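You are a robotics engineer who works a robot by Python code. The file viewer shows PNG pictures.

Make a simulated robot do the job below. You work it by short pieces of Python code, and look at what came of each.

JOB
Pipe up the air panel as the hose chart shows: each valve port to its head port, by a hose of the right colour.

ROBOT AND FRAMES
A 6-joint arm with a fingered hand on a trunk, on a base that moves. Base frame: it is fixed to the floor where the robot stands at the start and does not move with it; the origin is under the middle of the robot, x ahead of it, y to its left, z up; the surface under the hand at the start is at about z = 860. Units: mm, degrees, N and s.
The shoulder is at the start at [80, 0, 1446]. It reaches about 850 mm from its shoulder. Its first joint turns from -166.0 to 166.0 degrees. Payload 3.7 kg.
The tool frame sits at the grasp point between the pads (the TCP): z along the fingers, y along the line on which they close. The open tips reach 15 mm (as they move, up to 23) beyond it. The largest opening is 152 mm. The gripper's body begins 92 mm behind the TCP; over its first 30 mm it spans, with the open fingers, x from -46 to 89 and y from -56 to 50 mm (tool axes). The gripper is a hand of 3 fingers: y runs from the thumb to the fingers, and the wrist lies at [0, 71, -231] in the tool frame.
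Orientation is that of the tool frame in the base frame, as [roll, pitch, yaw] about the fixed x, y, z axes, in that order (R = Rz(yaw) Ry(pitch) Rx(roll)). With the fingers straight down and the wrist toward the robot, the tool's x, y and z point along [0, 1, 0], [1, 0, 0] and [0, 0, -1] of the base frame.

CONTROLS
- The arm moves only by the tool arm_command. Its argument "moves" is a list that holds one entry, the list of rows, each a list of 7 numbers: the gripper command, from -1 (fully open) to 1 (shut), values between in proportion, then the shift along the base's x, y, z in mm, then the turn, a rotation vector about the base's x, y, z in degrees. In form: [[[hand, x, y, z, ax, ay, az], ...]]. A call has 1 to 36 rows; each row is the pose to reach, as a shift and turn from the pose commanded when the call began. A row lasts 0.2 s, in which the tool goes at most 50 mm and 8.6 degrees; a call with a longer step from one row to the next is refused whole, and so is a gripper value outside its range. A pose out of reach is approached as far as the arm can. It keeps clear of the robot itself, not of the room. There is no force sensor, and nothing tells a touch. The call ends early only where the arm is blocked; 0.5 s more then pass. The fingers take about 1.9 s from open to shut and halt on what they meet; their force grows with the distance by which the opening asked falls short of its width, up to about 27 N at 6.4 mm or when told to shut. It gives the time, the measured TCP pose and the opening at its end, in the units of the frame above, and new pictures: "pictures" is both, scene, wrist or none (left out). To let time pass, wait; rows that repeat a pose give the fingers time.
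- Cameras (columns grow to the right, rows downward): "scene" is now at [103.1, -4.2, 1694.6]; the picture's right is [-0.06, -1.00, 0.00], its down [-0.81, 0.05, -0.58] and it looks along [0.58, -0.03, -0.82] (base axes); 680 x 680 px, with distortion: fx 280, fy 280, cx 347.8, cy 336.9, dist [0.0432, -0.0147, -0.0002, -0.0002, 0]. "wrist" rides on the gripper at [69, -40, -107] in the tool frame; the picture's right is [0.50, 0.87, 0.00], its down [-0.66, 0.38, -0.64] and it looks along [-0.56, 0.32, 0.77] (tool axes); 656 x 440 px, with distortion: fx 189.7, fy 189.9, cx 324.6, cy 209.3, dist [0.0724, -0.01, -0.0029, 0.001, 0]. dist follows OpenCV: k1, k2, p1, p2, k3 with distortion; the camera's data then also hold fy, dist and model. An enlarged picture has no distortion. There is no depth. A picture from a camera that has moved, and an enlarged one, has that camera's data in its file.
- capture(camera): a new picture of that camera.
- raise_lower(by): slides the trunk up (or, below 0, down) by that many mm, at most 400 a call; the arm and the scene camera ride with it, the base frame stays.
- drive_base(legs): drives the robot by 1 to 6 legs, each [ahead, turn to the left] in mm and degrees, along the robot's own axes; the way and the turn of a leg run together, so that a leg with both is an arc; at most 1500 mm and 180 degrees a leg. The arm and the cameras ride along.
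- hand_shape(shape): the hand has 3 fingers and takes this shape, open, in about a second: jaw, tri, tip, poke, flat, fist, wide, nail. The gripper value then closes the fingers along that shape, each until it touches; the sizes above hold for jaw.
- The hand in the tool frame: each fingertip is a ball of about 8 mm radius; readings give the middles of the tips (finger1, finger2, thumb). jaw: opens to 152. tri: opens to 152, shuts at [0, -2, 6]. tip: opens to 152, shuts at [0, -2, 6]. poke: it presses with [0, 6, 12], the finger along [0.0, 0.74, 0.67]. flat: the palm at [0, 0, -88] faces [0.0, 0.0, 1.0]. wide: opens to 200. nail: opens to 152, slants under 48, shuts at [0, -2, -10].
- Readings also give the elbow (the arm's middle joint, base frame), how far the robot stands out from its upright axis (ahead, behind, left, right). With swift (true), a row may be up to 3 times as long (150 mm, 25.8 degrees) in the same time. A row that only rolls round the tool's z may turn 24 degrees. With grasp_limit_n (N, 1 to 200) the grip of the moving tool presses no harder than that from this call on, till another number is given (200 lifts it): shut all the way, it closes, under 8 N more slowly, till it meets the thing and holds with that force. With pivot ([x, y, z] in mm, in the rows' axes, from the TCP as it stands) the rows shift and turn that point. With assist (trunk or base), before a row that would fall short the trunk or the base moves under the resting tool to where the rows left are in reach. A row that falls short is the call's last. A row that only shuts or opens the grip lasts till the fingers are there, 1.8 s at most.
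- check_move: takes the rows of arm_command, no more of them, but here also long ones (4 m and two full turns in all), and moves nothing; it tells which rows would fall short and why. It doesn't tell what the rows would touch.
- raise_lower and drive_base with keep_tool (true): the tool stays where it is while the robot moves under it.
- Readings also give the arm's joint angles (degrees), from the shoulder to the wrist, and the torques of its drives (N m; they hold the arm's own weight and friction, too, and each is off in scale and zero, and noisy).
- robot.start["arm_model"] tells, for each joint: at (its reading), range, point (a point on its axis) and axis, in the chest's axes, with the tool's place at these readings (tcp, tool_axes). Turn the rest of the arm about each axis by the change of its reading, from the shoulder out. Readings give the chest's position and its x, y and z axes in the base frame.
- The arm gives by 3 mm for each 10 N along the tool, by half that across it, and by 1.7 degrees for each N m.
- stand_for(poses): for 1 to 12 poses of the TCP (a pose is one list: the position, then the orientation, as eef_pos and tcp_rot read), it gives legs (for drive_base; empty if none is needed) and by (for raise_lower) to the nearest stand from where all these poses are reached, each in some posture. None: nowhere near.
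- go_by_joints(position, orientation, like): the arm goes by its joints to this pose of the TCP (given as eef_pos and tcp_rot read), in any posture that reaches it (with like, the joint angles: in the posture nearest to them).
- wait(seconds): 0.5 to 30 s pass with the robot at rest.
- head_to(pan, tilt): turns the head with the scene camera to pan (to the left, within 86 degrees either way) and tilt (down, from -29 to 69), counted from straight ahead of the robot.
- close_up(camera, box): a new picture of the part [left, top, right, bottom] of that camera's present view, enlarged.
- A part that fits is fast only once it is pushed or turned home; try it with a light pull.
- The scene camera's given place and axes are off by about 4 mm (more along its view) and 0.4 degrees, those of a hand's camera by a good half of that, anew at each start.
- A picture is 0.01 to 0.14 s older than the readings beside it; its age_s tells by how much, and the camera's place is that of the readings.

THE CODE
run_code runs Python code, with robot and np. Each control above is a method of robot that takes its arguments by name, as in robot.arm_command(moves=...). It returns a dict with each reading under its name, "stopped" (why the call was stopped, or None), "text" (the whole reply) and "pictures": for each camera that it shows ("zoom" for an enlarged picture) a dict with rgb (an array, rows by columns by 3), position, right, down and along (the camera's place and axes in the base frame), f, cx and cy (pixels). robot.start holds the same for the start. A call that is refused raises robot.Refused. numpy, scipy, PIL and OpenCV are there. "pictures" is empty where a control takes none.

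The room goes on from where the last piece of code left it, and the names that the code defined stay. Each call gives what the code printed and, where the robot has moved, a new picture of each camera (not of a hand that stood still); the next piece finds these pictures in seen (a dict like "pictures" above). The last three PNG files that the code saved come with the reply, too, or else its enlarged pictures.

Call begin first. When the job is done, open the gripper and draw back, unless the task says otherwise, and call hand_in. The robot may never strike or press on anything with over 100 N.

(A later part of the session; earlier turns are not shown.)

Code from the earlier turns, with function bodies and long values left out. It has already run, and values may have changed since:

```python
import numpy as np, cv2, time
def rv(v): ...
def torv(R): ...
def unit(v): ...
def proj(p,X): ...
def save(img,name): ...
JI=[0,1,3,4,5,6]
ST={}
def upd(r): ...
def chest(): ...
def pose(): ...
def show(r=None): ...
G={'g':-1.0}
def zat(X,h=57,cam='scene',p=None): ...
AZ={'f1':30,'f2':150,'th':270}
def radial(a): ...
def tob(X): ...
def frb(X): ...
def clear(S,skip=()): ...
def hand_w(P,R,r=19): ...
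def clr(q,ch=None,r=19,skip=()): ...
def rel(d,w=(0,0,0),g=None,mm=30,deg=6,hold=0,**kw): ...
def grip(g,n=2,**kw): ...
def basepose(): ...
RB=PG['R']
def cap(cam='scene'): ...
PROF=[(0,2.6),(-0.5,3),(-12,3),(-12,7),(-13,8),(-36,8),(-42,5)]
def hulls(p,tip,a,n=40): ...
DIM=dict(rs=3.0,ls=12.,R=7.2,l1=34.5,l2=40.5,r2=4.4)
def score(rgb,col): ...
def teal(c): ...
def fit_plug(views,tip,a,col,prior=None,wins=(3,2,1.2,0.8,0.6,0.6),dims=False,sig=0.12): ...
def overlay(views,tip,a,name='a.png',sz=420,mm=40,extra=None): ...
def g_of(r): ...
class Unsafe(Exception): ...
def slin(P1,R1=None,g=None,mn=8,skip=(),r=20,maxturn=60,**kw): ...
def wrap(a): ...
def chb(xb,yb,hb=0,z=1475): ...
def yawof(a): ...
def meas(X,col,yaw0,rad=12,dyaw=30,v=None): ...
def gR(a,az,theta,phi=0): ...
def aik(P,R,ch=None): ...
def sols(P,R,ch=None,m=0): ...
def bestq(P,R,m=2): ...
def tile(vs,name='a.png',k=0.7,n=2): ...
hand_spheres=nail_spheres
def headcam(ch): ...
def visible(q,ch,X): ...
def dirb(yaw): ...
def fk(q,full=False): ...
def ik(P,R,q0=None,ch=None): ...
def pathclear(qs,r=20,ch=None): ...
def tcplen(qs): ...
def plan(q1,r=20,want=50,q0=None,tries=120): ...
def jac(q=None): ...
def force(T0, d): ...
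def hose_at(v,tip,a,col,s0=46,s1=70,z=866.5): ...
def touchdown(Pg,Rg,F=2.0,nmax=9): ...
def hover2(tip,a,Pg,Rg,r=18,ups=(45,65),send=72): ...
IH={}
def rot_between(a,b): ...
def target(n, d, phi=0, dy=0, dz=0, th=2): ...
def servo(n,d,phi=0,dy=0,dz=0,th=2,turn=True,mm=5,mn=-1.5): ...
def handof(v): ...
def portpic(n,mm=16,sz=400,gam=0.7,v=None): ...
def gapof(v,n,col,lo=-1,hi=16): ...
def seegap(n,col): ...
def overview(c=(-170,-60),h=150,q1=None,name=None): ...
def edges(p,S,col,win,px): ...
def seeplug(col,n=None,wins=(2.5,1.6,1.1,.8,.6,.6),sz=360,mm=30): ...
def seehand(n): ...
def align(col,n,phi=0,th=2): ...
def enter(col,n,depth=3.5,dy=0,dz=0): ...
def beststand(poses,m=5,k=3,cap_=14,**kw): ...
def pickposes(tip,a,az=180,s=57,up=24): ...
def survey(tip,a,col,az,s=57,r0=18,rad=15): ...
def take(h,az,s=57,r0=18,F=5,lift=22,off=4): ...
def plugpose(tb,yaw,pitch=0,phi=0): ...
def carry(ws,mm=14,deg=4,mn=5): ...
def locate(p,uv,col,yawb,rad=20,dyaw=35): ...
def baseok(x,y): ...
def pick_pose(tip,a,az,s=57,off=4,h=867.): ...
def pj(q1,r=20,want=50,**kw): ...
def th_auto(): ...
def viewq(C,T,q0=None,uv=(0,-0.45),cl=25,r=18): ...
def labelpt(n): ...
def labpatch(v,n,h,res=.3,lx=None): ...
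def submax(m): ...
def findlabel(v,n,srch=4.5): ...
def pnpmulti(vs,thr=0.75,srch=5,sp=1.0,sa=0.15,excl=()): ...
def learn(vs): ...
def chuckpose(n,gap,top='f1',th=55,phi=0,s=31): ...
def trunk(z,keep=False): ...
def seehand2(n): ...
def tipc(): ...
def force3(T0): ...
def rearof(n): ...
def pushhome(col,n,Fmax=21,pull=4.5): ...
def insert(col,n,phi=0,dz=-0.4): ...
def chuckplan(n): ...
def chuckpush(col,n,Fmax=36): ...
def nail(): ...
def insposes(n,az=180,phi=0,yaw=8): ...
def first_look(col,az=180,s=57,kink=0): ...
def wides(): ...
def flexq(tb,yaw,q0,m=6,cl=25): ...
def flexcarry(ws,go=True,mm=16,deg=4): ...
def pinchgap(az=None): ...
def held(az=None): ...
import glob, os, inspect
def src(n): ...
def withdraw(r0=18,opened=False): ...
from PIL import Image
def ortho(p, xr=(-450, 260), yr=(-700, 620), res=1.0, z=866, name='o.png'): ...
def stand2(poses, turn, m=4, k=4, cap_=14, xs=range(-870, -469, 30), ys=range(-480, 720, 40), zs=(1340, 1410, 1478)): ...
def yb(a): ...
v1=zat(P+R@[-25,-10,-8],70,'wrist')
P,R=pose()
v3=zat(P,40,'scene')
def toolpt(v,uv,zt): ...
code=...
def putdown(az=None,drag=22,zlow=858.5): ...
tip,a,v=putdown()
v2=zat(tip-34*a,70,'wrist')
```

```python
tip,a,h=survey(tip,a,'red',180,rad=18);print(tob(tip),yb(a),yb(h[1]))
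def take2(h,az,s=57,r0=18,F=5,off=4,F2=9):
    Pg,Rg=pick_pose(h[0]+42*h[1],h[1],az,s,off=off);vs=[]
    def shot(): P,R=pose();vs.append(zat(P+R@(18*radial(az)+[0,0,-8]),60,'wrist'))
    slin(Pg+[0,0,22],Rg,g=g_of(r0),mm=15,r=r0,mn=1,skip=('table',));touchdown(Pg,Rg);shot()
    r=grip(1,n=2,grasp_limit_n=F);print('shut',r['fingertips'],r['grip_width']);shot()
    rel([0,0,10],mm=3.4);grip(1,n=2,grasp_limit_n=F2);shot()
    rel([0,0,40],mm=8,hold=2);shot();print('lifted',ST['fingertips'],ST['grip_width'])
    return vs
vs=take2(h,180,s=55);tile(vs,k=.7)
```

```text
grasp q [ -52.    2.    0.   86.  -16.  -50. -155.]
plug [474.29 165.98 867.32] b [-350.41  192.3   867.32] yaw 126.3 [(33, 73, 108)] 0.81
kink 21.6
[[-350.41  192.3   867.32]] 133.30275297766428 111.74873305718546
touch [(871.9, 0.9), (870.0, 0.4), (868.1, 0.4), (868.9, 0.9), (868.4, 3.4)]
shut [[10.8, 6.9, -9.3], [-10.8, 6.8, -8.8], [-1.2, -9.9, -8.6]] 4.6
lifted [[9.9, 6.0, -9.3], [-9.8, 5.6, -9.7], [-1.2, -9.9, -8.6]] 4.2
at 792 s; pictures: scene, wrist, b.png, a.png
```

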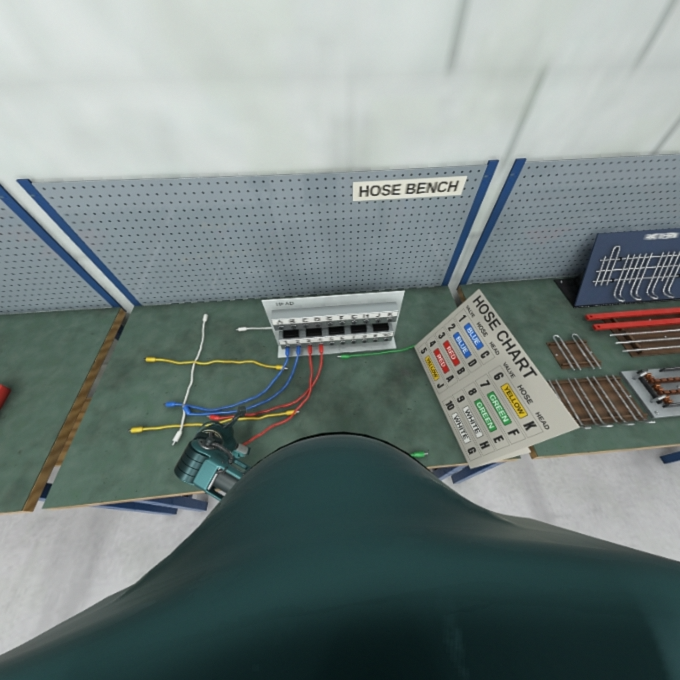

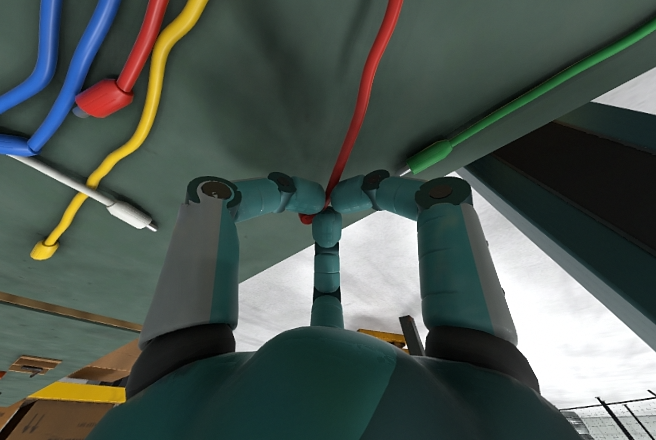

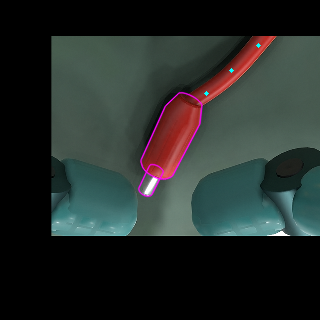

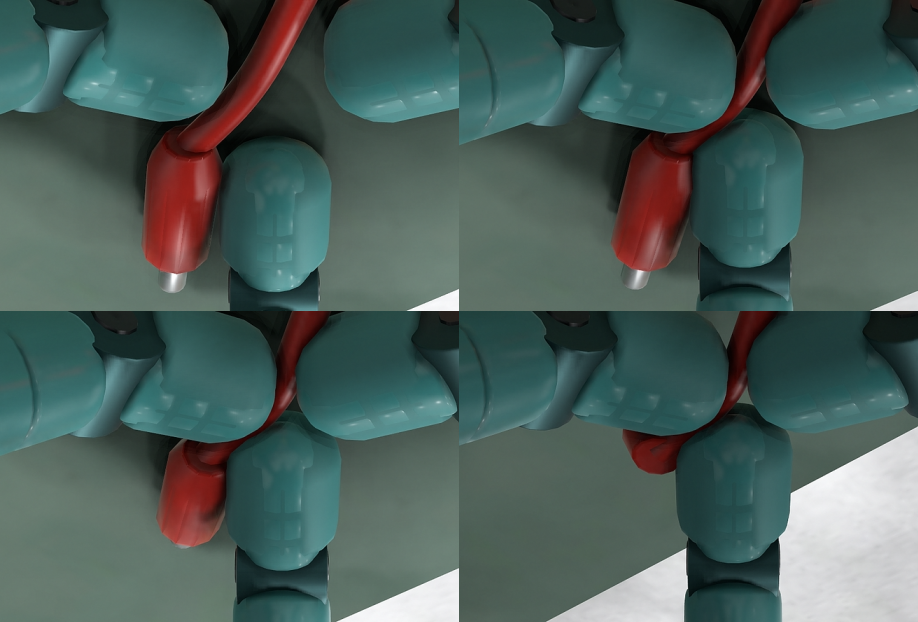

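```python
tip,a,v=putdown();print(tob(tip),yb(a))
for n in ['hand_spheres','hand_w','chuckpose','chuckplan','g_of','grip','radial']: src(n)
print(hand_spheres(17)[:10].round(1),len(hand_spheres(17)))
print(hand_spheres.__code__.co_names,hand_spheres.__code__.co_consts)
```

```text
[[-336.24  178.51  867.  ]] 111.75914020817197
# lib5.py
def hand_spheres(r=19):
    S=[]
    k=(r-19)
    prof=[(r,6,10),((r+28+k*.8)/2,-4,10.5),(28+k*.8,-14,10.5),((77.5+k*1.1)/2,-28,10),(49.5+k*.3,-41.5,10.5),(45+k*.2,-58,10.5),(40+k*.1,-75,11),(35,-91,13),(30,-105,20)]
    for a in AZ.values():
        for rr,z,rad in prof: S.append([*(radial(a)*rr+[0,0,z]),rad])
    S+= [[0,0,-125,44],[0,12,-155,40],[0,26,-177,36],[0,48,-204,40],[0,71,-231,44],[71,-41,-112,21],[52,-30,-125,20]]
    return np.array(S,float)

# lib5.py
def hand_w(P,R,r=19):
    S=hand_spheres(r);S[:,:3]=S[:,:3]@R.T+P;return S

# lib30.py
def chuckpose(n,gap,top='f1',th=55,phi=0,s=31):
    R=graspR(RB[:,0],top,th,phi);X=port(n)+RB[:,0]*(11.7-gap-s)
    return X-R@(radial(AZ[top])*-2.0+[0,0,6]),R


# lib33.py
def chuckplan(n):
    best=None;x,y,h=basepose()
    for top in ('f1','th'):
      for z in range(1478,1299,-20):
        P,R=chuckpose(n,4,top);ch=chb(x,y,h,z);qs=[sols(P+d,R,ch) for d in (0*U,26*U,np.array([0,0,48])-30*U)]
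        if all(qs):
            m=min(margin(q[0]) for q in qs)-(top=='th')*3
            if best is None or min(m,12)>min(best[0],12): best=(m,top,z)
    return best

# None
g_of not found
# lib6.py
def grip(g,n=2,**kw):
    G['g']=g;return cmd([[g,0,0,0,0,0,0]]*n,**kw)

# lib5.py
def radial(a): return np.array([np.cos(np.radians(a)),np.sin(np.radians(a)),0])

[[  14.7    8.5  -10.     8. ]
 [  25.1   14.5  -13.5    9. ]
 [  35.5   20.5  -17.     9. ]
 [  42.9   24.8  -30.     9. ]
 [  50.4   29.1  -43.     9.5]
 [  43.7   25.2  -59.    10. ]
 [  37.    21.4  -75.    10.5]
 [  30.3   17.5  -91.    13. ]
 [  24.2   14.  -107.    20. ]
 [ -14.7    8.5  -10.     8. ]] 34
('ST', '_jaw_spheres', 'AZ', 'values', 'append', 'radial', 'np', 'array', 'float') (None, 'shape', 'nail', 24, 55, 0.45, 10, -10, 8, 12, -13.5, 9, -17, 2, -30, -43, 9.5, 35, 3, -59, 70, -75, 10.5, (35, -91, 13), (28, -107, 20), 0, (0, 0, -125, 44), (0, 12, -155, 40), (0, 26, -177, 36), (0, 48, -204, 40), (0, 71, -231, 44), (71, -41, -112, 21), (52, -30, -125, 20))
at 799 s; pictures: scene, wrist, 1255_zoom.png
```

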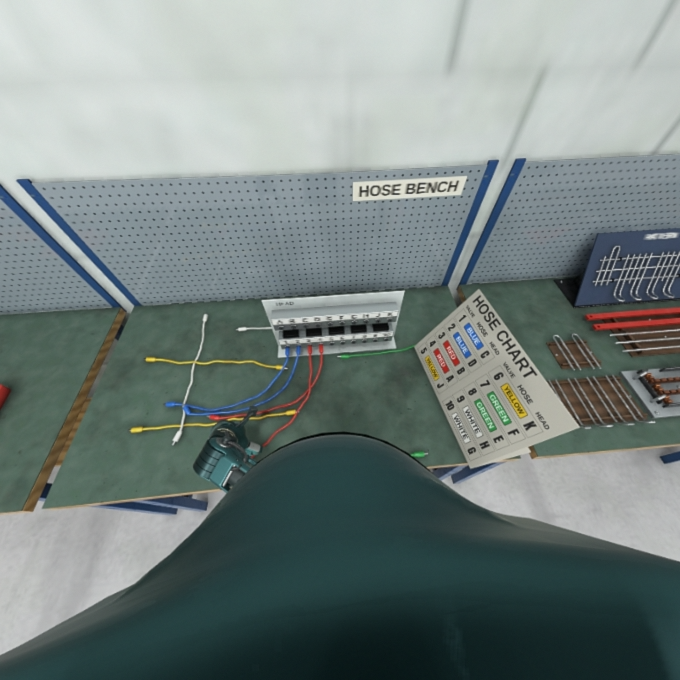

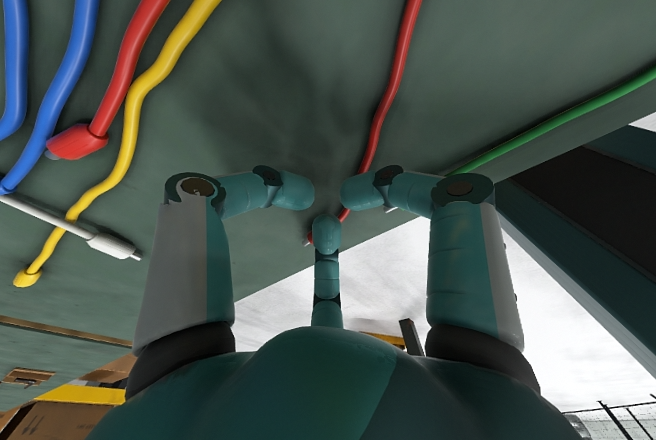

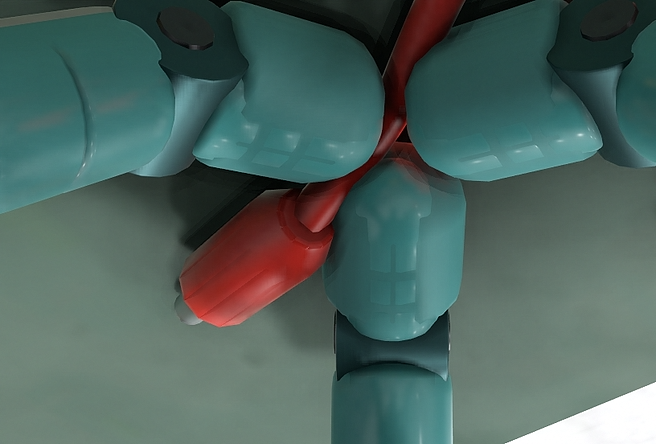

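```python
code='''
def ztip(): return -10 if ST['shape']=='nail' else 6
def bodypose(tip,a,az,s=39,h=867.):
    a=unit([a[0],a[1],0]);R=gR(a,az,0,0);u=radial(az);n=radial(az+90)
    two=sorted(AZ.values(),key=lambda v:-radial(v)@u)[:2];off=17.5*np.mean([radial(v)@n for v in two])
    P=tip-s*a-R@(n*off);P[2]=h+ztip();return P,R
def survey2(tip,a,col,az,s=39,r0=24,rad=15,dyaw=30):
    Pg,Rg=bodypose(tip,a,az,s);print('grasp q',bestq(Pg,Rg,1).round())
    Ph=None;c,Rc=chest();lat=unit(np.cross([0,0,1],Pg-c-Rc@[80,0,0]))
    for tilt in (0,8,16,24):
        Rh=rv(-lat*tilt)@Rg
        try: Ph=hover2(tip,a,Pg,Rh,r0);break
        except Unsafe: pass
    if Ph is None: raise Unsafe('no hover')
    if np.linalg.norm(pose()[0]-Ph)>100 or np.linalg.norm(torv(pose()[1]@Rh.T))>25: pj(bestq(Ph,Rh),r=r0,g=g_of(r0))
    slin(Ph,Rh,g=g_of(r0),r=r0,hold=1)
    v=zat(tip-34*a,70,'wrist');t,a2,v=meas(tip-24*a,col,yawof(a),rad=rad,v=v,dyaw=dyaw)
    h=hose_at(v,t,a2,col)
    if h is None: print('hose not traced');h=(np.r_[(t-42*a2)[:2],866.5],unit([a2[0],a2[1],0]))
    print('kink (plug left of hose)',round(wrap(yawof(a2)-yawof(h[1])),1))
    def ex(im,q):
        for ss in (4,15,26): u=proj(q,h[0]-ss*h[1]);cv2.circle(im,(int(u[0]),int(u[1])),2,(0,255,255),-1)
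    overlay([v],t,a2,'b.png',sz=320,mm=60,extra=ex)
    return t,a2,h
def shot(az,hh=60): P,R=pose();return zat(P+R@(12*radial(az)+[0,0,ztip()]),hh,'wrist')
def takebody(tip,a,az,s=39,r0=24,F=5,F2=9,lift=35):
    Pg,Rg=bodypose(tip,a,az,s);vs=[]
    slin(Pg+[0,0,22],Rg,g=g_of(r0),mm=15,r=r0,mn=1,skip=('table',));touchdown(Pg,Rg);vs.append(shot(az))
    r=grip(1,n=2,grasp_limit_n=F);print('shut',r['fingertips'],r['grip_width']);vs.append(shot(az))
    rel([0,0,10],mm=3.4);grip(1,n=2,grasp_limit_n=F2);vs.append(shot(az));print('up',ST['fingertips'],ST['grip_width'])
    rel([0,0,lift-10],mm=8,hold=2);vs.append(shot(az));print('lifted',ST['fingertips'],ST['grip_width'])
    return vs
'''
open('lib38.py','w').write(code);exec(code)
rel([0,0,50],mm=15);print(clr(np.array(ST['joint angles']),r=84))
upd(robot.hand_shape(shape='jaw'));grip(g_of(24),grasp_limit_n=200);print(ST['fingertips'])
tip,a,h=survey2(tip,a,'red',185,rad=22,dyaw=40);print(tob(tip),yb(a),yb(h[1]))
```

```text
(np.float64(74.8), 'table')
[[12.0, 6.9, 3.1], [-12.8, 7.4, 2.7], [-0.1, -18.8, 4.6]]
grasp q [ -54.    2.    0.   89.  -23.  -57. -143.]
plug [470.87 157.86 867.07] b [-352.82  183.82  867.07] yaw 78.6 [(13, 19, 111)] 0.35
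Traceback (most recent call last):
  File "code124", line 37, in <module>
    tip,a,h=survey2(tip,a,'red',185,rad=22,dyaw=40);print(tob(tip),yb(a),yb(h[1]))
            ~~~~~~~^^^^^^^^^^^^^^^^^^^^^^^^^^^^^^^^
Unsafe: poor plug fit
at 805 s; pictures: scene, wrist, b.png
```

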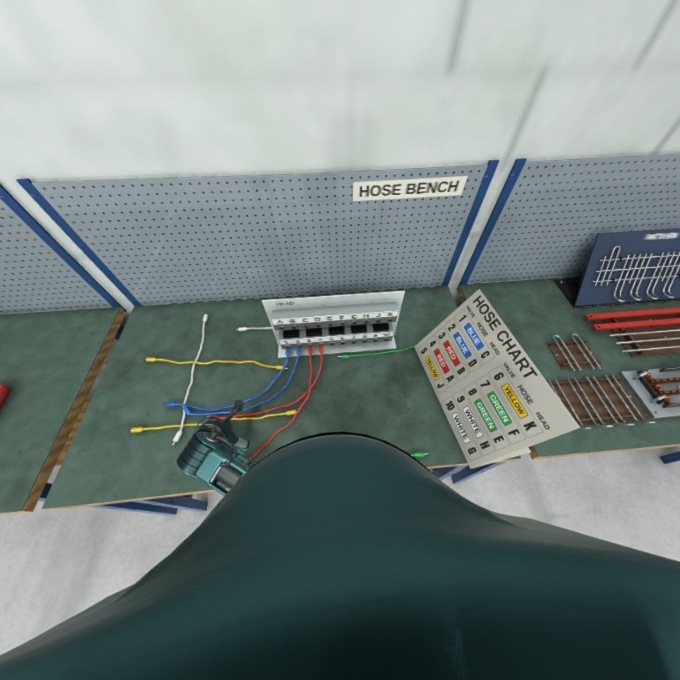

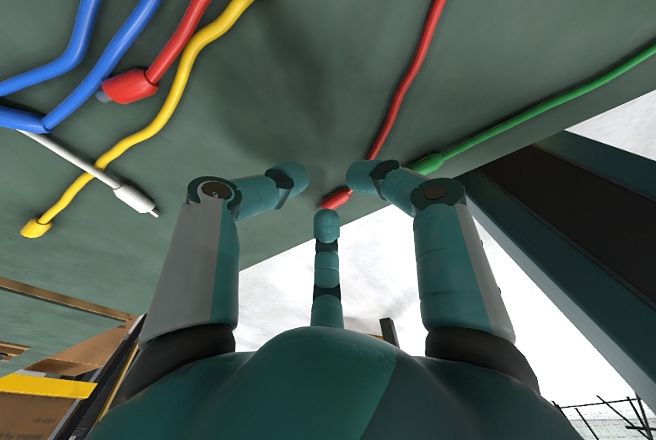

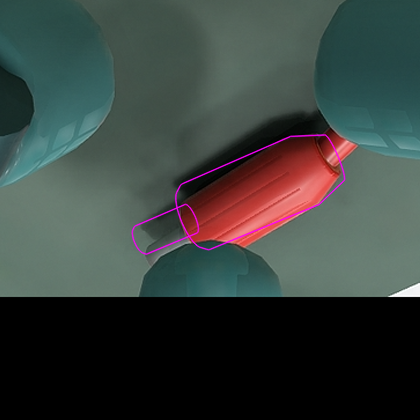

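```python
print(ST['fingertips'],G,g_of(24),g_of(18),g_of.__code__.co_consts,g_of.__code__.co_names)
tip=frb([-357,185,867]);a=dirb(90)
tip,a,h=survey2(tip,a,'red',185,rad=15,dyaw=30);print(tob(tip),yb(a),yb(h[1]),ST['fingertips'])
```

```text
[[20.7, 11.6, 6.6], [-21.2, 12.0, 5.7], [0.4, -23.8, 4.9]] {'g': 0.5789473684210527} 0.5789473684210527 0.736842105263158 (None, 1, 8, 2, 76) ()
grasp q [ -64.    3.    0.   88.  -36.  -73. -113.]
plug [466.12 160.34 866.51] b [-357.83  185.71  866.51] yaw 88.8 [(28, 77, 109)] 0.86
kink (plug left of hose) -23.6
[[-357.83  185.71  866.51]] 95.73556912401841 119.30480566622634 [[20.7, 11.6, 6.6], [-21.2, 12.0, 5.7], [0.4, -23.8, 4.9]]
at 806 s; pictures: scene, wrist, b.png
```

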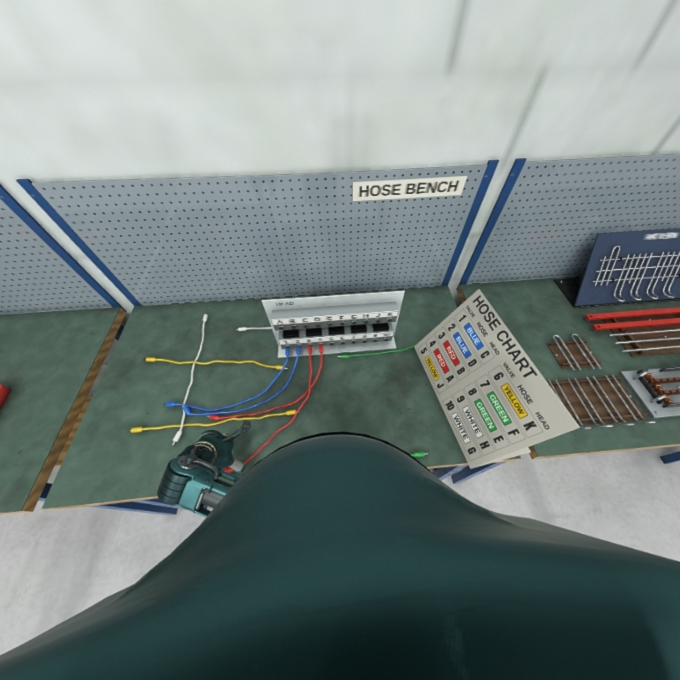

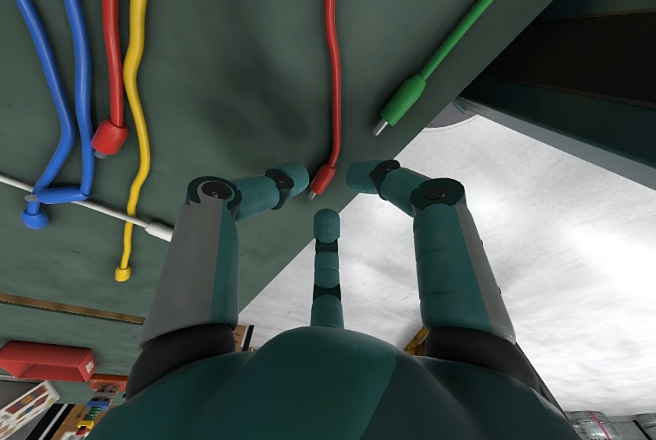

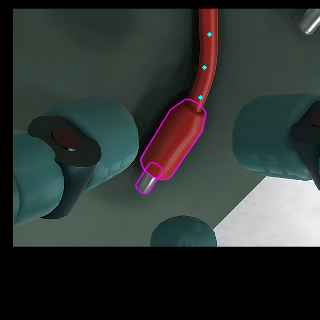

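```python
vs=takebody(tip,a,200,s=38);tile(vs,k=.7);show()
```

```text
touch [(871.4, -0.3), (869.8, -0.3), (869.7, 1.9), (869.6, 3.7)]
shut [[9.8, 6.5, 5.6], [-14.9, 9.7, 5.1], [0.5, -17.6, 5.6]] 15.8
up [[2.1, 1.1, 6.8], [-9.8, 6.2, 5.4], [0.3, -16.0, 5.5]] 8.4
lifted [[2.1, 1.1, 6.8], [-9.8, 6.2, 5.4], [0.3, -16.0, 5.5]] 7.0
t 815.8 pos [462.8, 123.6, 909.9] rot [179.8, 0.0, -71.3] w 7.0 q [-60.4, 0.2, 0.0, 98.6, -25.2, -67.5, -139.1] stop None
at 816 s; pictures: scene, wrist, a.png
```

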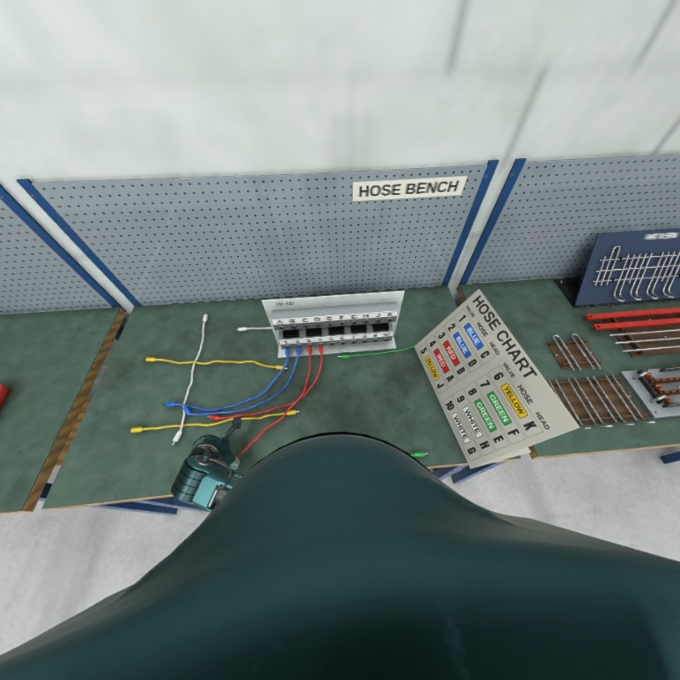

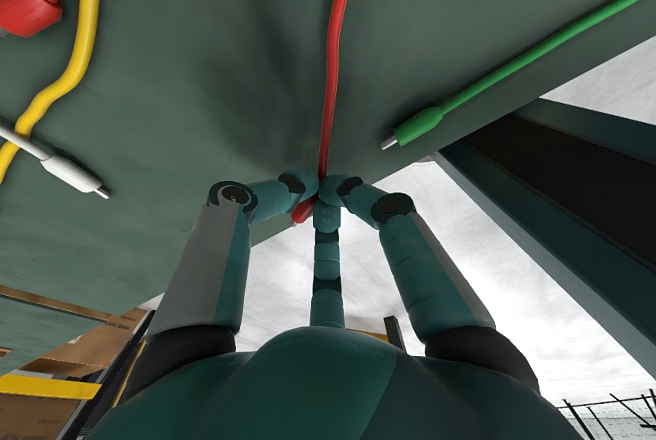

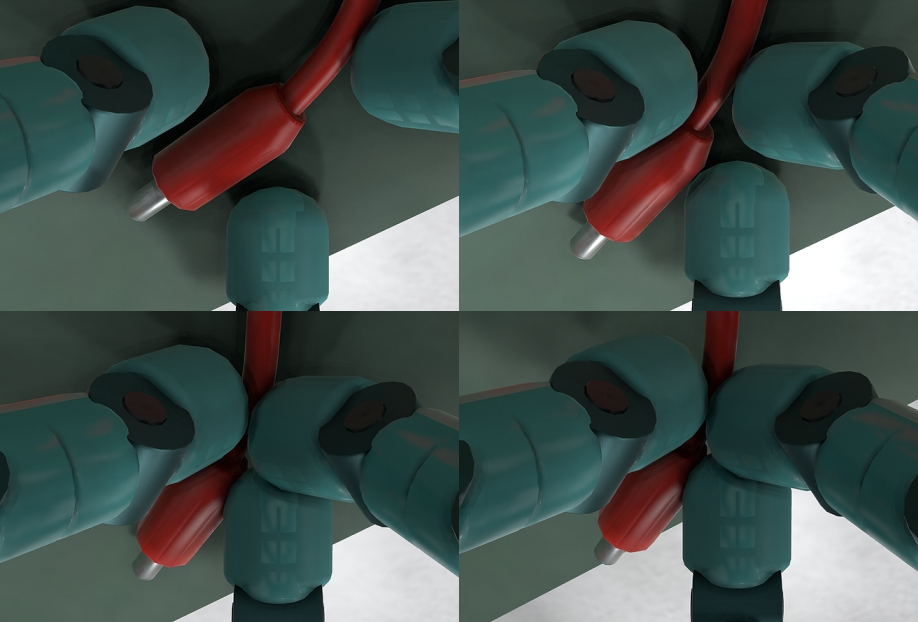

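```python
code='''
def first_look2(col,az=200,s=43,zr=None):
    IH.clear();IH['az']=az;IH['mode']='body';IH['zr']=ztip()+2 if zr is None else zr
    P,R=bodypose(np.zeros(3),np.array([1.,0,0]),az,s,h=0);t=R.T@(-P);t[2]=IH['zr'];ax=radial(az);nn=radial(az+90)
    best=None;P,R=handof(cap('wrist'));v=zat(P+R@(t-20*ax),60,'wrist');P,R=handof(v)
    m=np.clip((score(v['rgb'],col)-(0.2 if col!='white' else .7))/.2,0,1);m[teal(v['rgb'].astype(float))]=0.45;m=m[::2,::2]
    for k in np.arange(-25,26,5):
        for pt in (-10,0,10,20,30):
            for ds in (-6,-3,0,3,6):
              for dn in (-2,0,2):
                ak=radial(az+k)*np.cos(np.radians(pt))+[0,0,np.sin(np.radians(pt))];tk=t-(36-ds)*ax+dn*nn+36*ak
                M=np.zeros(m.shape,np.uint8);cv2.fillConvexPoly(M,(hulls(v,P+R@tk,R@ak,16)[1]/2).astype(np.int32),1)
                sc=((m-.5)*M).sum()-0.02*abs(pt)*M.sum()/10
                if best is None or sc>best[0]: best=(sc,tk,ak)
    IH['t'],IH['a']=best[1:];seeplug(col,None,wins=(4,3,2,1.2,.8,.6));ihinfo()
def ihinfo():
    a=IH['a'];print('az %.0f droop %.1f s %.1f rear'%(np.degrees(np.arctan2(a[1],a[0]))%360,np.degrees(np.arcsin(a[2])),IH['t']@unit([a[0],a[1],0])),(IH['t']-42*a).round(1))
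'''
open('lib39.py','w').write(code);exec(code)
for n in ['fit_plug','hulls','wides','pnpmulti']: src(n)
first_look2('red',200);save(IH['im'],'b.png')
```

```text
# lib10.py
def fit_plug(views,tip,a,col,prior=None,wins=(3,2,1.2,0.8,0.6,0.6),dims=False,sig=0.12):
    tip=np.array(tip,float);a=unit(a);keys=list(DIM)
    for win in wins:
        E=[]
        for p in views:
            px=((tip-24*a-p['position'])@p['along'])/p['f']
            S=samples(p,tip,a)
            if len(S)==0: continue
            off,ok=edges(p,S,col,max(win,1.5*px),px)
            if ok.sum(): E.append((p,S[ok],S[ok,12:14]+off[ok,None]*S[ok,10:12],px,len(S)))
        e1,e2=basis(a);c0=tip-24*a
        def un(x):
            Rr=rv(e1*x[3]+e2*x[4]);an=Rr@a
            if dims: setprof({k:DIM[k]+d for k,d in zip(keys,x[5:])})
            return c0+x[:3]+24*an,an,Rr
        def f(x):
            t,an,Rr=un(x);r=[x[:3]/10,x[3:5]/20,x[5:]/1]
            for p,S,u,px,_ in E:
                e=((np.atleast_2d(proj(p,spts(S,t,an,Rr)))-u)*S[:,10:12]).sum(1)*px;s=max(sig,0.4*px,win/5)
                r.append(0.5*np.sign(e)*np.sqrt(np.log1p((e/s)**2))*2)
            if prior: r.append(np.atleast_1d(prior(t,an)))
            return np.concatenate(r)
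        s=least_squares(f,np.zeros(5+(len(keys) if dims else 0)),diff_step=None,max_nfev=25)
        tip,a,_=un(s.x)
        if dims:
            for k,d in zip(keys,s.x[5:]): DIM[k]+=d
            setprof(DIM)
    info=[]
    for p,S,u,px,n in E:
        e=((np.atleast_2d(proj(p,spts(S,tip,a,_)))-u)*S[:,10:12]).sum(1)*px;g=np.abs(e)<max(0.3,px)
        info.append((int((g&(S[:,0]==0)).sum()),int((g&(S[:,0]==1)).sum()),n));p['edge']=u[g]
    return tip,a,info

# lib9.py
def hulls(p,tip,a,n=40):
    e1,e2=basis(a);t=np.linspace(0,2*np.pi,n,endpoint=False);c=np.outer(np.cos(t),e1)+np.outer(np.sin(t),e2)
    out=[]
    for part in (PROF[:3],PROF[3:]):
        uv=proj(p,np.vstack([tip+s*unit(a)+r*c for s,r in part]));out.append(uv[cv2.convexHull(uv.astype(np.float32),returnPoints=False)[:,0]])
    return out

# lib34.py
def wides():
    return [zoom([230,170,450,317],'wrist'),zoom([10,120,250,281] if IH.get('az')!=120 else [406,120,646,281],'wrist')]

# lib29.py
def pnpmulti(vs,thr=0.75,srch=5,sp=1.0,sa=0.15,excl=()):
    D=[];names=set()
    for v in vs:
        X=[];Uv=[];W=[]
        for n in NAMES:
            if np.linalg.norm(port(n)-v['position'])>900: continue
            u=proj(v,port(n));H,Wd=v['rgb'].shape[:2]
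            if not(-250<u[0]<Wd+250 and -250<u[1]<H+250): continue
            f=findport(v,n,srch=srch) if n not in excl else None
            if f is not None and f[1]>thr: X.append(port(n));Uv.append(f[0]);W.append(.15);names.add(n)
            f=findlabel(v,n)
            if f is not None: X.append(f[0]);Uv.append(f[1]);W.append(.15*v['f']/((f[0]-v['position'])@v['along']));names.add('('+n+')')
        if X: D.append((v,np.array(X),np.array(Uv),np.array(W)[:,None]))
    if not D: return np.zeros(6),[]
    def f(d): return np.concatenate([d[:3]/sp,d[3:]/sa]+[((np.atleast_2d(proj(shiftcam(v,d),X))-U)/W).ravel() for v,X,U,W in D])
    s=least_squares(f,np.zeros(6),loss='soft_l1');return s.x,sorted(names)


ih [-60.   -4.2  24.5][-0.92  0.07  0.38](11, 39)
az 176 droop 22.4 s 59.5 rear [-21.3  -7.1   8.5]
at 816 s; pictures: b.png
```

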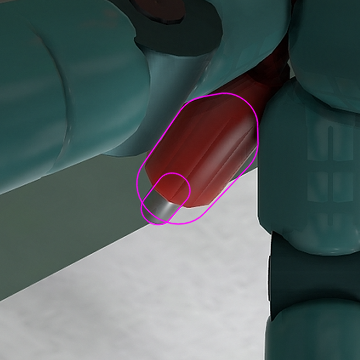

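```python
v=IH['v'];P,R=handof(v);ims=[]
pr=lambda t,a:np.array([((R.T@(t-36*a-P))[2]-8)/0.6])
uvt=proj(v,P+R@IH['t'])
for dr in (0,8):
  for k in (183,192):
    a0=radial(k)*np.cos(np.radians(dr))+[0,0,np.sin(np.radians(dr))];t0=toolpt(v,uvt,8+36*np.sin(np.radians(dr)))
    t,a_,info=fit_plug([v],P+R@t0,R@a0,'red',prior=pr,wins=(2,1.5,1,.8,.6,.6))
    tt,aa=R.T@(t-P),R.T@a_;print(dr,k,t0.round(1),'->',tt.round(1),round(np.degrees(np.arctan2(aa[1],aa[0]))%360,1),round(np.degrees(np.arcsin(aa[2])),1),info,(tt-42*aa).round(1))
    overlay([v],t,a_,'/tmp/o.bmp',sz=420,mm=30);ims.append(np.array(Image.open('/tmp/o.bmp')))
tile(ims,k=1)
```

```text
0 183 [-43.9  -9.    8. ] -> [-51.3  -7.   15.3] 180.8 10.5 [(23, 22, 98)] [-10.   -6.4   7.7]
0 192 [-43.9  -9.    8. ] -> [-51.3  -7.   15.4] 180.8 10.4 [(23, 19, 98)] [-10.   -6.4   7.7]
8 183 [-48.8  -7.5  13. ] -> [-51.3  -7.   15.3] 180.8 10.5 [(23, 22, 98)] [-10.   -6.4   7.7]
8 192 [-48.8  -7.5  13. ] -> [-51.3  -7.   15.3] 180.8 10.5 [(23, 22, 98)] [-10.   -6.4   7.7]
at 816 s; pictures: a.png
```

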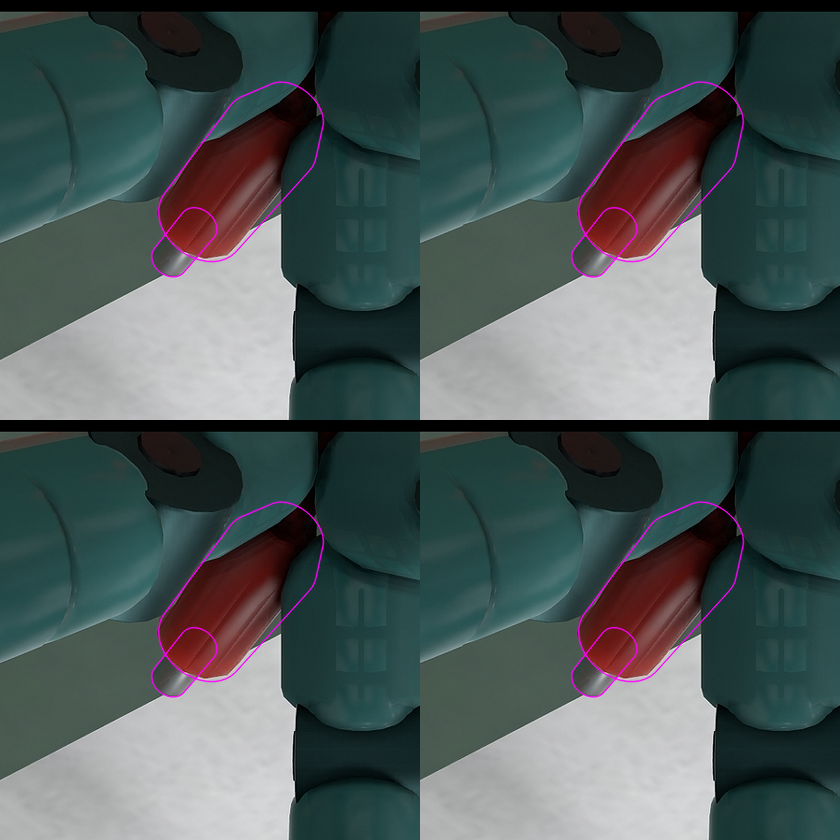

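```python
print(PROF,DIM)
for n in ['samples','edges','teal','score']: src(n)
P,R=pose();va=shot(185,50)
rel(RB@[30,-10,40],mm=10,hold=1);vb=shot(185,50);upd(robot.wait(seconds=6));vc=shot(185,50);print(ST['fingertips'])
tile([va,vb,vc],k=.8)
```

```text
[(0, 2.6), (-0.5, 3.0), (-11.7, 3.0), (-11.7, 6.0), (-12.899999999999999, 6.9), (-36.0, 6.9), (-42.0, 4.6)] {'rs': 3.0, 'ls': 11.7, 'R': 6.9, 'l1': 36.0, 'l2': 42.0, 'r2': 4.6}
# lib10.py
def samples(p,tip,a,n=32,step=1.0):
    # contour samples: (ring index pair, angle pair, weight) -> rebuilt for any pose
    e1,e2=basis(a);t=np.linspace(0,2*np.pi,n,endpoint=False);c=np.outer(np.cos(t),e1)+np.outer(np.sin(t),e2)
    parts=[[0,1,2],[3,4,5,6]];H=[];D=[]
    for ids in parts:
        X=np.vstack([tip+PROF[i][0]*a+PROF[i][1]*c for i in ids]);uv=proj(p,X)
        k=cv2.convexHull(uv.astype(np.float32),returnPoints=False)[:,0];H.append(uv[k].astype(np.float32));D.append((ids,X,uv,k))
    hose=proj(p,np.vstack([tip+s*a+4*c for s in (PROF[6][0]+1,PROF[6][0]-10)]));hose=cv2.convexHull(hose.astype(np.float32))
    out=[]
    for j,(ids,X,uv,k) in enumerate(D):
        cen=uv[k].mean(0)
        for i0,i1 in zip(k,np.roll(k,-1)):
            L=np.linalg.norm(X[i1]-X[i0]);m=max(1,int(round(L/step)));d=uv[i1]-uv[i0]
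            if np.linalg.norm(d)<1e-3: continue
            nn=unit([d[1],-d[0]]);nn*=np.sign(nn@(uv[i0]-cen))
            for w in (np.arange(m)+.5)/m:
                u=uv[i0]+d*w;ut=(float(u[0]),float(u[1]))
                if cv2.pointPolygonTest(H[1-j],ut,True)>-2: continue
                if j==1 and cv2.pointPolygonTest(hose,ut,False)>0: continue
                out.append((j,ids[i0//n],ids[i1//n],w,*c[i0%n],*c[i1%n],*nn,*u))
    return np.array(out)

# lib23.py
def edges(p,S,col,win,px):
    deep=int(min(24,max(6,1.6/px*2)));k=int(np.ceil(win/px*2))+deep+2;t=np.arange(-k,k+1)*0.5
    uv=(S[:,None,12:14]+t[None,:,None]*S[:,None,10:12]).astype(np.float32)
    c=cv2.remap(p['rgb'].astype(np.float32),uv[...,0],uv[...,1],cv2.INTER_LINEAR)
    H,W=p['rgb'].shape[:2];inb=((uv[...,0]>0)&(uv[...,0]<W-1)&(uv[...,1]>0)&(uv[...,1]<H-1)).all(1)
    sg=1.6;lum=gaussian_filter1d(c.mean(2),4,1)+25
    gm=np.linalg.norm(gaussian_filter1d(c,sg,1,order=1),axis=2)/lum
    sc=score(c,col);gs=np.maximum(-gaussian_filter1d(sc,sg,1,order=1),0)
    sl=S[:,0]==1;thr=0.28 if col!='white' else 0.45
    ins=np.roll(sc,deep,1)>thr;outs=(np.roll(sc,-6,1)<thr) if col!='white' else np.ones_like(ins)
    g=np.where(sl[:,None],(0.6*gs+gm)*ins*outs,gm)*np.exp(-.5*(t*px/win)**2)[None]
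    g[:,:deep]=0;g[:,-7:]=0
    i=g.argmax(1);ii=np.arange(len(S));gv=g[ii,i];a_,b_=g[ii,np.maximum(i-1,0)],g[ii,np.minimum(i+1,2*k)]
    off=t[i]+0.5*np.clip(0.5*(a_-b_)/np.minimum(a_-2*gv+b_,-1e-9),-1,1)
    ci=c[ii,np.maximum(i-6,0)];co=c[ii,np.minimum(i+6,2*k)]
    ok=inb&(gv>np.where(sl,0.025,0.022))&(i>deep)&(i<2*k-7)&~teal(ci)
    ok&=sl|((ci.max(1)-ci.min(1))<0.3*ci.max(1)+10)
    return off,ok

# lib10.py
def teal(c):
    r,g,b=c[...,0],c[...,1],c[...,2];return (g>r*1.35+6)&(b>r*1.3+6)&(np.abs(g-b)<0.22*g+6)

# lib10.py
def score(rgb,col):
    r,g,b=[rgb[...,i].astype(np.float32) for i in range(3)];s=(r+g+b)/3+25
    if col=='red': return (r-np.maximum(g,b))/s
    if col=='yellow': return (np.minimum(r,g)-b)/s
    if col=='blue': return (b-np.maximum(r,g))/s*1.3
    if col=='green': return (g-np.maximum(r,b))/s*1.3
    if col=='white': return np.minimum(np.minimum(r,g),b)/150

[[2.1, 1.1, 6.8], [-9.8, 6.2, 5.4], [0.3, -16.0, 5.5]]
at 824 s; pictures: scene, wrist, a.png
```

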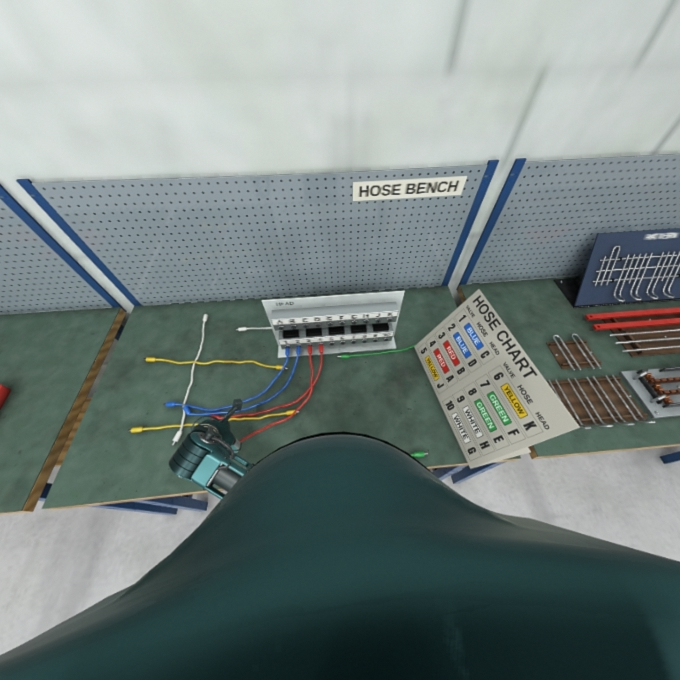

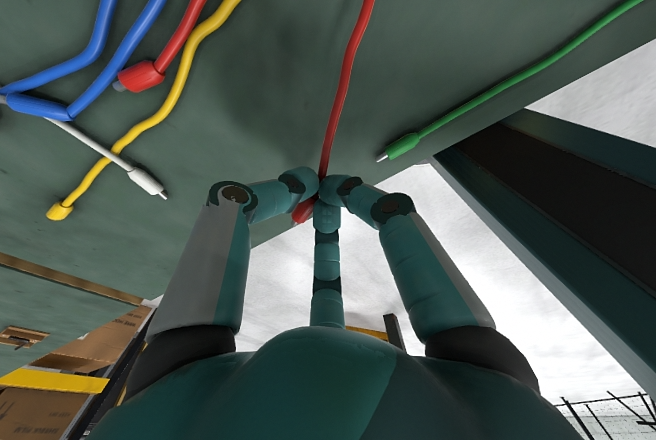

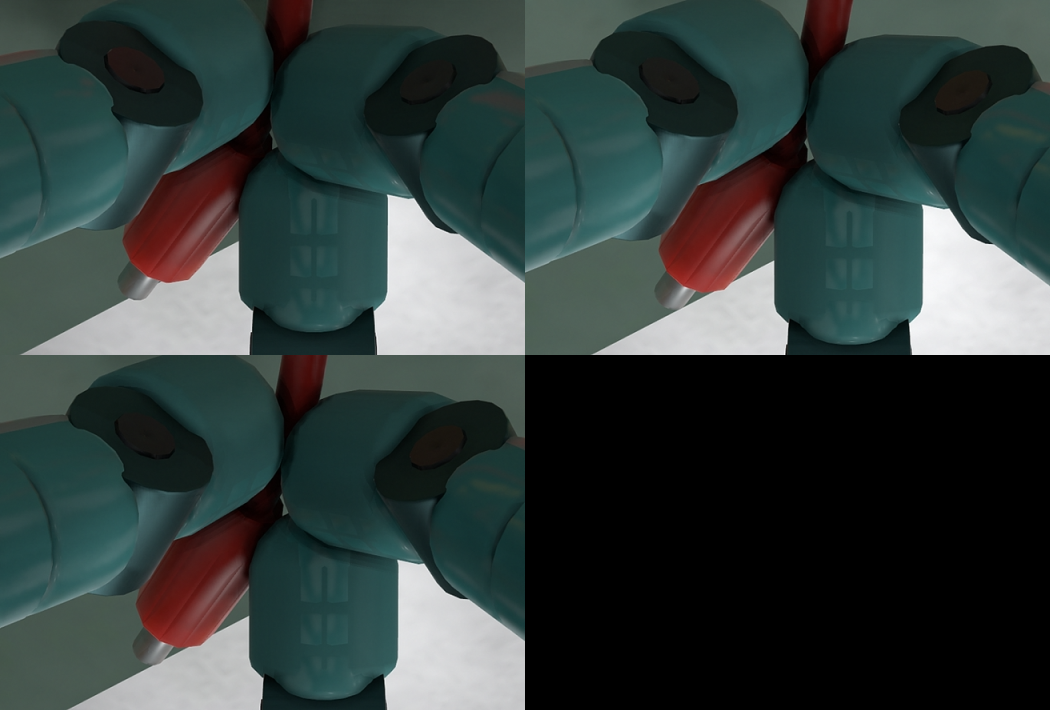

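```python
P,R=pose();v=zat(P+R@[-28,-8,8],36,'wrist');P,R=handof(v);ims=[]
for zr,sg,t0,k,dr in ((8,3,[-44,-9,8],185,0),(8,.6,[-44,-9,8],185,0),(8,3,[-48,-8,13],178,8),(5,.6,[-42,-10,6],190,0)):
    pr=lambda t,a:np.array([((R.T@(t-36*a-P))[2]-zr)/sg])
    a0=radial(k)*np.cos(np.radians(dr))+[0,0,np.sin(np.radians(dr))]
    t,a_,info=fit_plug([v],P+R@t0,R@a0,'red',prior=pr,wins=(2,1.5,1,.8,.6,.6))
    tt,aa=R.T@(t-P),R.T@a_;print(tt.round(1),round(np.degrees(np.arctan2(aa[1],aa[0]))%360,1),round(np.degrees(np.arcsin(aa[2])),1),info,(tt-42*aa).round(1))
    im=np.clip(v['rgb']*1.5,0,255).astype(np.uint8)
    for hl in hulls(v,t,a_): cv2.polylines(im,[np.round(hl*16).astype(np.int32)],True,(255,0,255),1,cv2.LINE_AA,4)
    for u in v['edge']: cv2.circle(im,(int(u[0]),int(u[1])),2,(255,255,0),-1)
    ims.append(im)
tile(ims,k=1)
```

```text
[-55.2  -5.   19.6] 179.0 9.1 [(22, 40, 98)] [-13.7  -5.7  13. ]
[-51.   -6.1  15.6] 178.0 9.7 [(21, 28, 97)] [-9.7 -7.5  8.5]
[-55.5  -4.9  19.9] 178.9 9.3 [(22, 41, 98)] [-14.1  -5.7  13.2]
[-47.9  -7.   12.5] 177.0 10.7 [(22, 22, 97)] [-6.7 -9.2  4.7]
at 824 s; pictures: a.png
```

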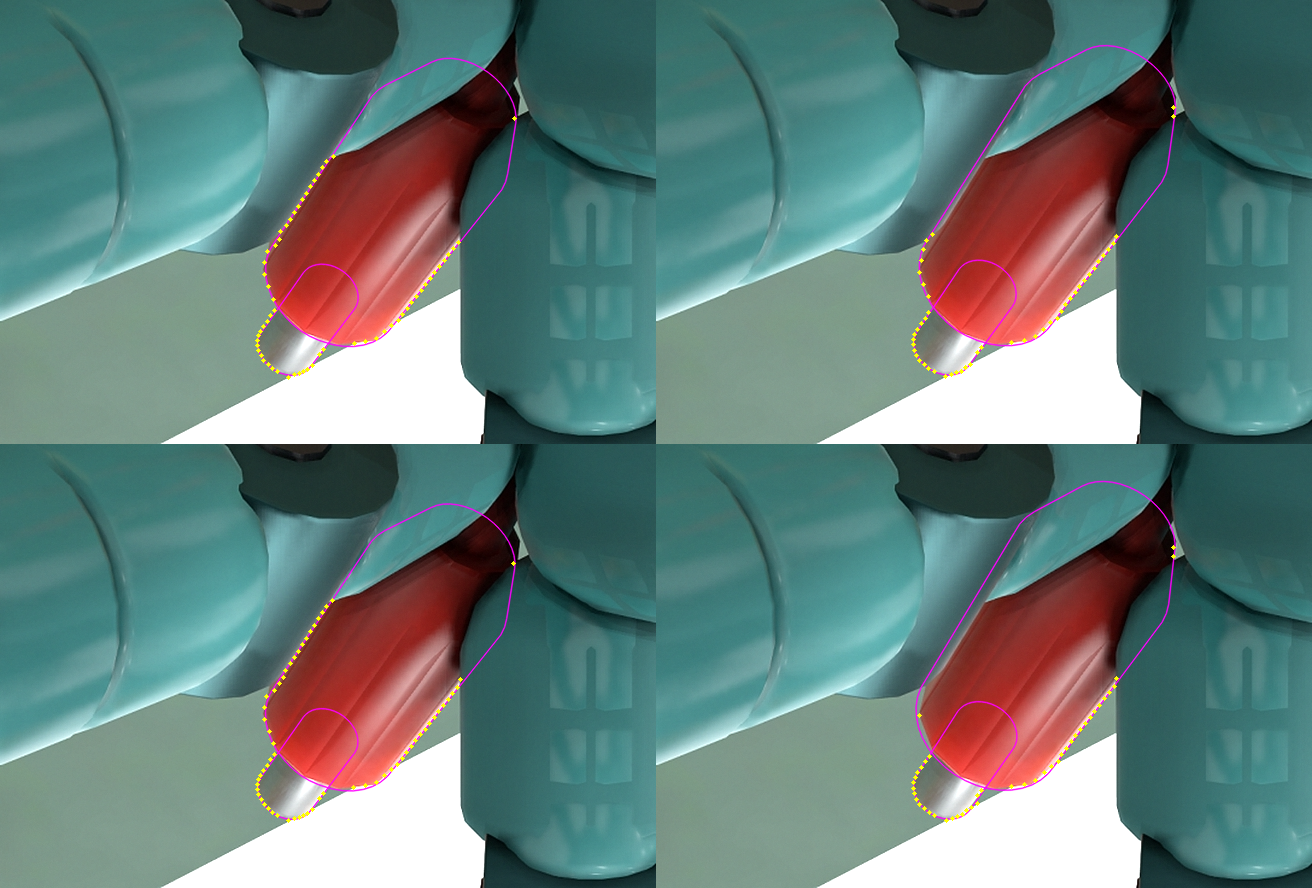

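```python
IH['az']=180;IH['zr']=8.5;IH['t']=np.array([-51,-6.1,15.6]);IH['a']=radial(178)*np.cos(np.radians(9.7))+[0,0,np.sin(np.radians(9.7))]
P,R=pose();print(tob(P+R@IH['t']),yb(R@IH['a']),held())
ws=[([-290,175,985],85),([-200,120,1030],45),([-110,20,1042],15),target('B',45,dz=6)]
flexcarry(ws,go=False)
```

```text
[[-341.64  188.    932.28]] 117.69329304952976 True
  via ([-290, 175, 985], 85) pitch 0 roll 0 [ -51.    3.    0.  113.  -30.  -87. -122.]
  via ([-200, 120, 1030], 45) pitch 0 roll -15 [ -54.   13.    0.  103.  -60. -108.  -98.]
  via ([-110, 20, 1042], 15) pitch 15 roll 0 [ -34.   12.    0.  107.  -48. -108.  -78.]
Traceback (most recent call last):
  File "code131", line 4, in <module>
    flexcarry(ws,go=False)
    ~~~~~~~~~^^^^^^^^^^^^^
ValueError: min() iterable argument is empty
at 824 s; pictures: none, as the robot has not moved
```

```python
print(basepose(),ST['chest position'])
for phi in (0,10,-10):
    ps=[target('B',45,phi,dz=6),target('B',-25,phi)]
    print(phi,[[q.round() for q in aik(P,R)] for P,R in ps])
    for s in beststand(ps,m=4,k=4,xs=range(-870,-469,30),ys=range(-480,500,40),zs=(1340,1380,1420,1478)): print('  ',s)
    P,R=target('B',-11.7,phi);print({k:round(x) for k,x in clear(hand_w(P,R,12)).items() if x<30})
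```

```text
(np.float64(-638.6888871216782), np.float64(-156.27699385093814), np.float64(3.2591402081719307)) [150.5, -144.1, 1475.6]
0 [[array([ -22.,   30.,    0.,   84.,  -45., -116.,  -79.]), array([-22.,  30.,   0.,  84., 135., 116., 101.])], [array([ -19.,   42.,    0.,   59.,  -42., -105.,  -72.]), array([-19.,  42.,   0.,  59., 138., 105., 108.])]]
   (-690, 0, 1478, 14, 0, [[-5, 32, 78, -42, -101, -91], [-4, 48, 48, -41, -89, -81]])
   (-690, 40, 1478, 16, 0, [[0, 32, 79, -41, -99, -95], [0, 47, 49, -40, -87, -85]])
   (-630, 80, 1478, 14, 0, [[5, 22, 96, -40, -101, -103], [5, 34, 74, -39, -93, -96]])
   (-660, 80, 1478, 17, 0, [[5, 27, 88, -40, -98, -101], [4, 40, 63, -39, -89, -93]])
{'hblock': 15, 'hports': 17}
10 [[array([ -17.,   28.,    0.,   90.,  -35., -116.,  -79.]), array([-17.,  28.,   0.,  90., 145., 116., 101.])], [array([ -14.,   39.,    0.,   67.,  -33., -105.,  -75.]), array([-14.,  39.,   0.,  67., 147., 105., 105.])]]
   (-690, 40, 1478, 15, 0, [[5, 33, 80, -30, -100, -97], [4, 47, 50, -30, -87, -89]])
   (-660, 80, 1478, 15, 0, [[10, 29, 88, -29, -100, -103], [9, 41, 63, -28, -90, -96]])
   (-690, 80, 1478, 18, 0, [[10, 34, 78, -28, -97, -100], [9, 49, 48, -29, -84, -92]])
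   (-690, 0, 1478, 13, 0, [[0, 33, 81, -31, -102, -93], [0, 47, 51, -30, -89, -85]])
{'hblock': 16, 'hports': 17}
-10 [[array([ -26.,   33.,    0.,   75.,  -55., -116.,  -77.]), array([-26.,  33.,   0.,  75., 125., 116., 103.])], [array([ -23.,   47.,    0.,   47.,  -50., -104.,  -67.]), array([-23.,  47.,   0.,  47., 130., 104., 113.])]]
   (-690, 0, 1478, 14, 0, [[-10, 33, 74, -52, -101, -88], [-9, 50, 40, -51, -89, -75]])
   (-660, 40, 1478, 15, 0, [[-5, 27, 85, -52, -100, -94], [-5, 40, 59, -51, -92, -85]])
   (-690, 40, 1478, 18, 0, [[-5, 32, 76, -51, -97, -91], [-4, 48, 43, -51, -87, -79]])
   (-720, 40, 1420, 14, 0, [[-5, 40, 73, -52, -101, -96], [-4, 57, 36, -51, -88, -81]])
{'hblock': 10, 'hports': 16}
at 824 s; pictures: none, as the robot has not moved
```

```python
x,y,hd=basepose()
for back in (30,50,70,90):
    ch=chb(x-back,y-back*np.sin(np.radians(hd)),hd,1477)
    print(back,[[q[JI].round().tolist() for q in sols(P,R,ch)] for P,R in (pose(),target('B',45,5,dz=6),target('B',10,5),target('B',-25,5))])
```

```text
30 [[[-49.0, 6.0, 100.0, -18.0, -70.0, -152.0]], [[-18.0, 34.0, 76.0, -39.0, -111.0, -77.0]], [[-17.0, 41.0, 63.0, -37.0, -105.0, -73.0]], [[-15.0, 49.0, 46.0, -36.0, -97.0, -69.0]]]
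50 [[[-47.0, 8.0, 97.0, -16.0, -69.0, -155.0]], [[-17.0, 38.0, 69.0, -38.0, -108.0, -75.0]], [[-16.0, 45.0, 54.0, -37.0, -101.0, -71.0]], [[-15.0, 57.0, 30.0, -36.0, -90.0, -64.0]]]
70 [[[-44.0, 10.0, 94.0, -15.0, -67.0, -157.0]], [[-17.0, 42.0, 62.0, -37.0, -105.0, -73.0]], [[-15.0, 51.0, 42.0, -36.0, -96.0, -68.0]], []]
90 [[[-42.0, 13.0, 91.0, -14.0, -66.0, -159.0]], [[-16.0, 47.0, 52.0, -37.0, -101.0, -71.0]], [[-15.0, 62.0, 19.0, -36.0, -86.0, -61.0]], []]
at 824 s; pictures: none, as the robot has not moved
```

```python
upd(robot.drive_base(legs=[[-35,0]],keep_tool=True));print(basepose(),held())
ws=[([-290,175,985],85),([-200,120,1030],45),([-110,20,1042],15),target('B',45,5,dz=6)]
flexcarry(ws);show()
seeplug('red','B');ihinfo();save(IH['im'],'b.png')
```

```text
(np.float64(-671.1968902739595), np.float64(-155.71154619530802), np.float64(3.059140208171931)) True
  via ([-290, 175, 985], 85) pitch 0 roll 0 [ -46.    6.    0.  109.  -28.  -84. -125.]
  via ([-200, 120, 1030], 45) pitch 0 roll 0 [ -41.   17.    0.  104.  -42. -107. -103.]
  via ([-110, 20, 1042], 15) pitch 15 roll 0 [ -31.   17.    0.  100.  -47. -104.  -78.]
  pose [ -18.   34.    0.   77.  -39. -112.  -77.]
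  clear 73.0 67.9 yaw change -118
t 835.6 pos [696.1, -86.3, 1045.2] rot [174.8, 11.3, 170.5] w 4.8 q [-18.1, 34.2, 0.0, 77.3, -39.3, -111.9, -77.6] stop None
ih [-52.7  -5.7  18.1][-0.97  0.09  0.23](6, 5) e [-47.7   0.5   4.6] yaw 3.6 pitch -1.5 ports (4)(5)(6)(A)(B)(E)5ABEF
Traceback (most recent call last):
  File "code134", line 4, in <module>
    seeplug('red','B');ihinfo();save(IH['im'],'b.png')
    ~~~~~~~^^^^^^^^^^^
Unsafe: poor in-hand fit
at 836 s; pictures: scene, wrist, b.png
```

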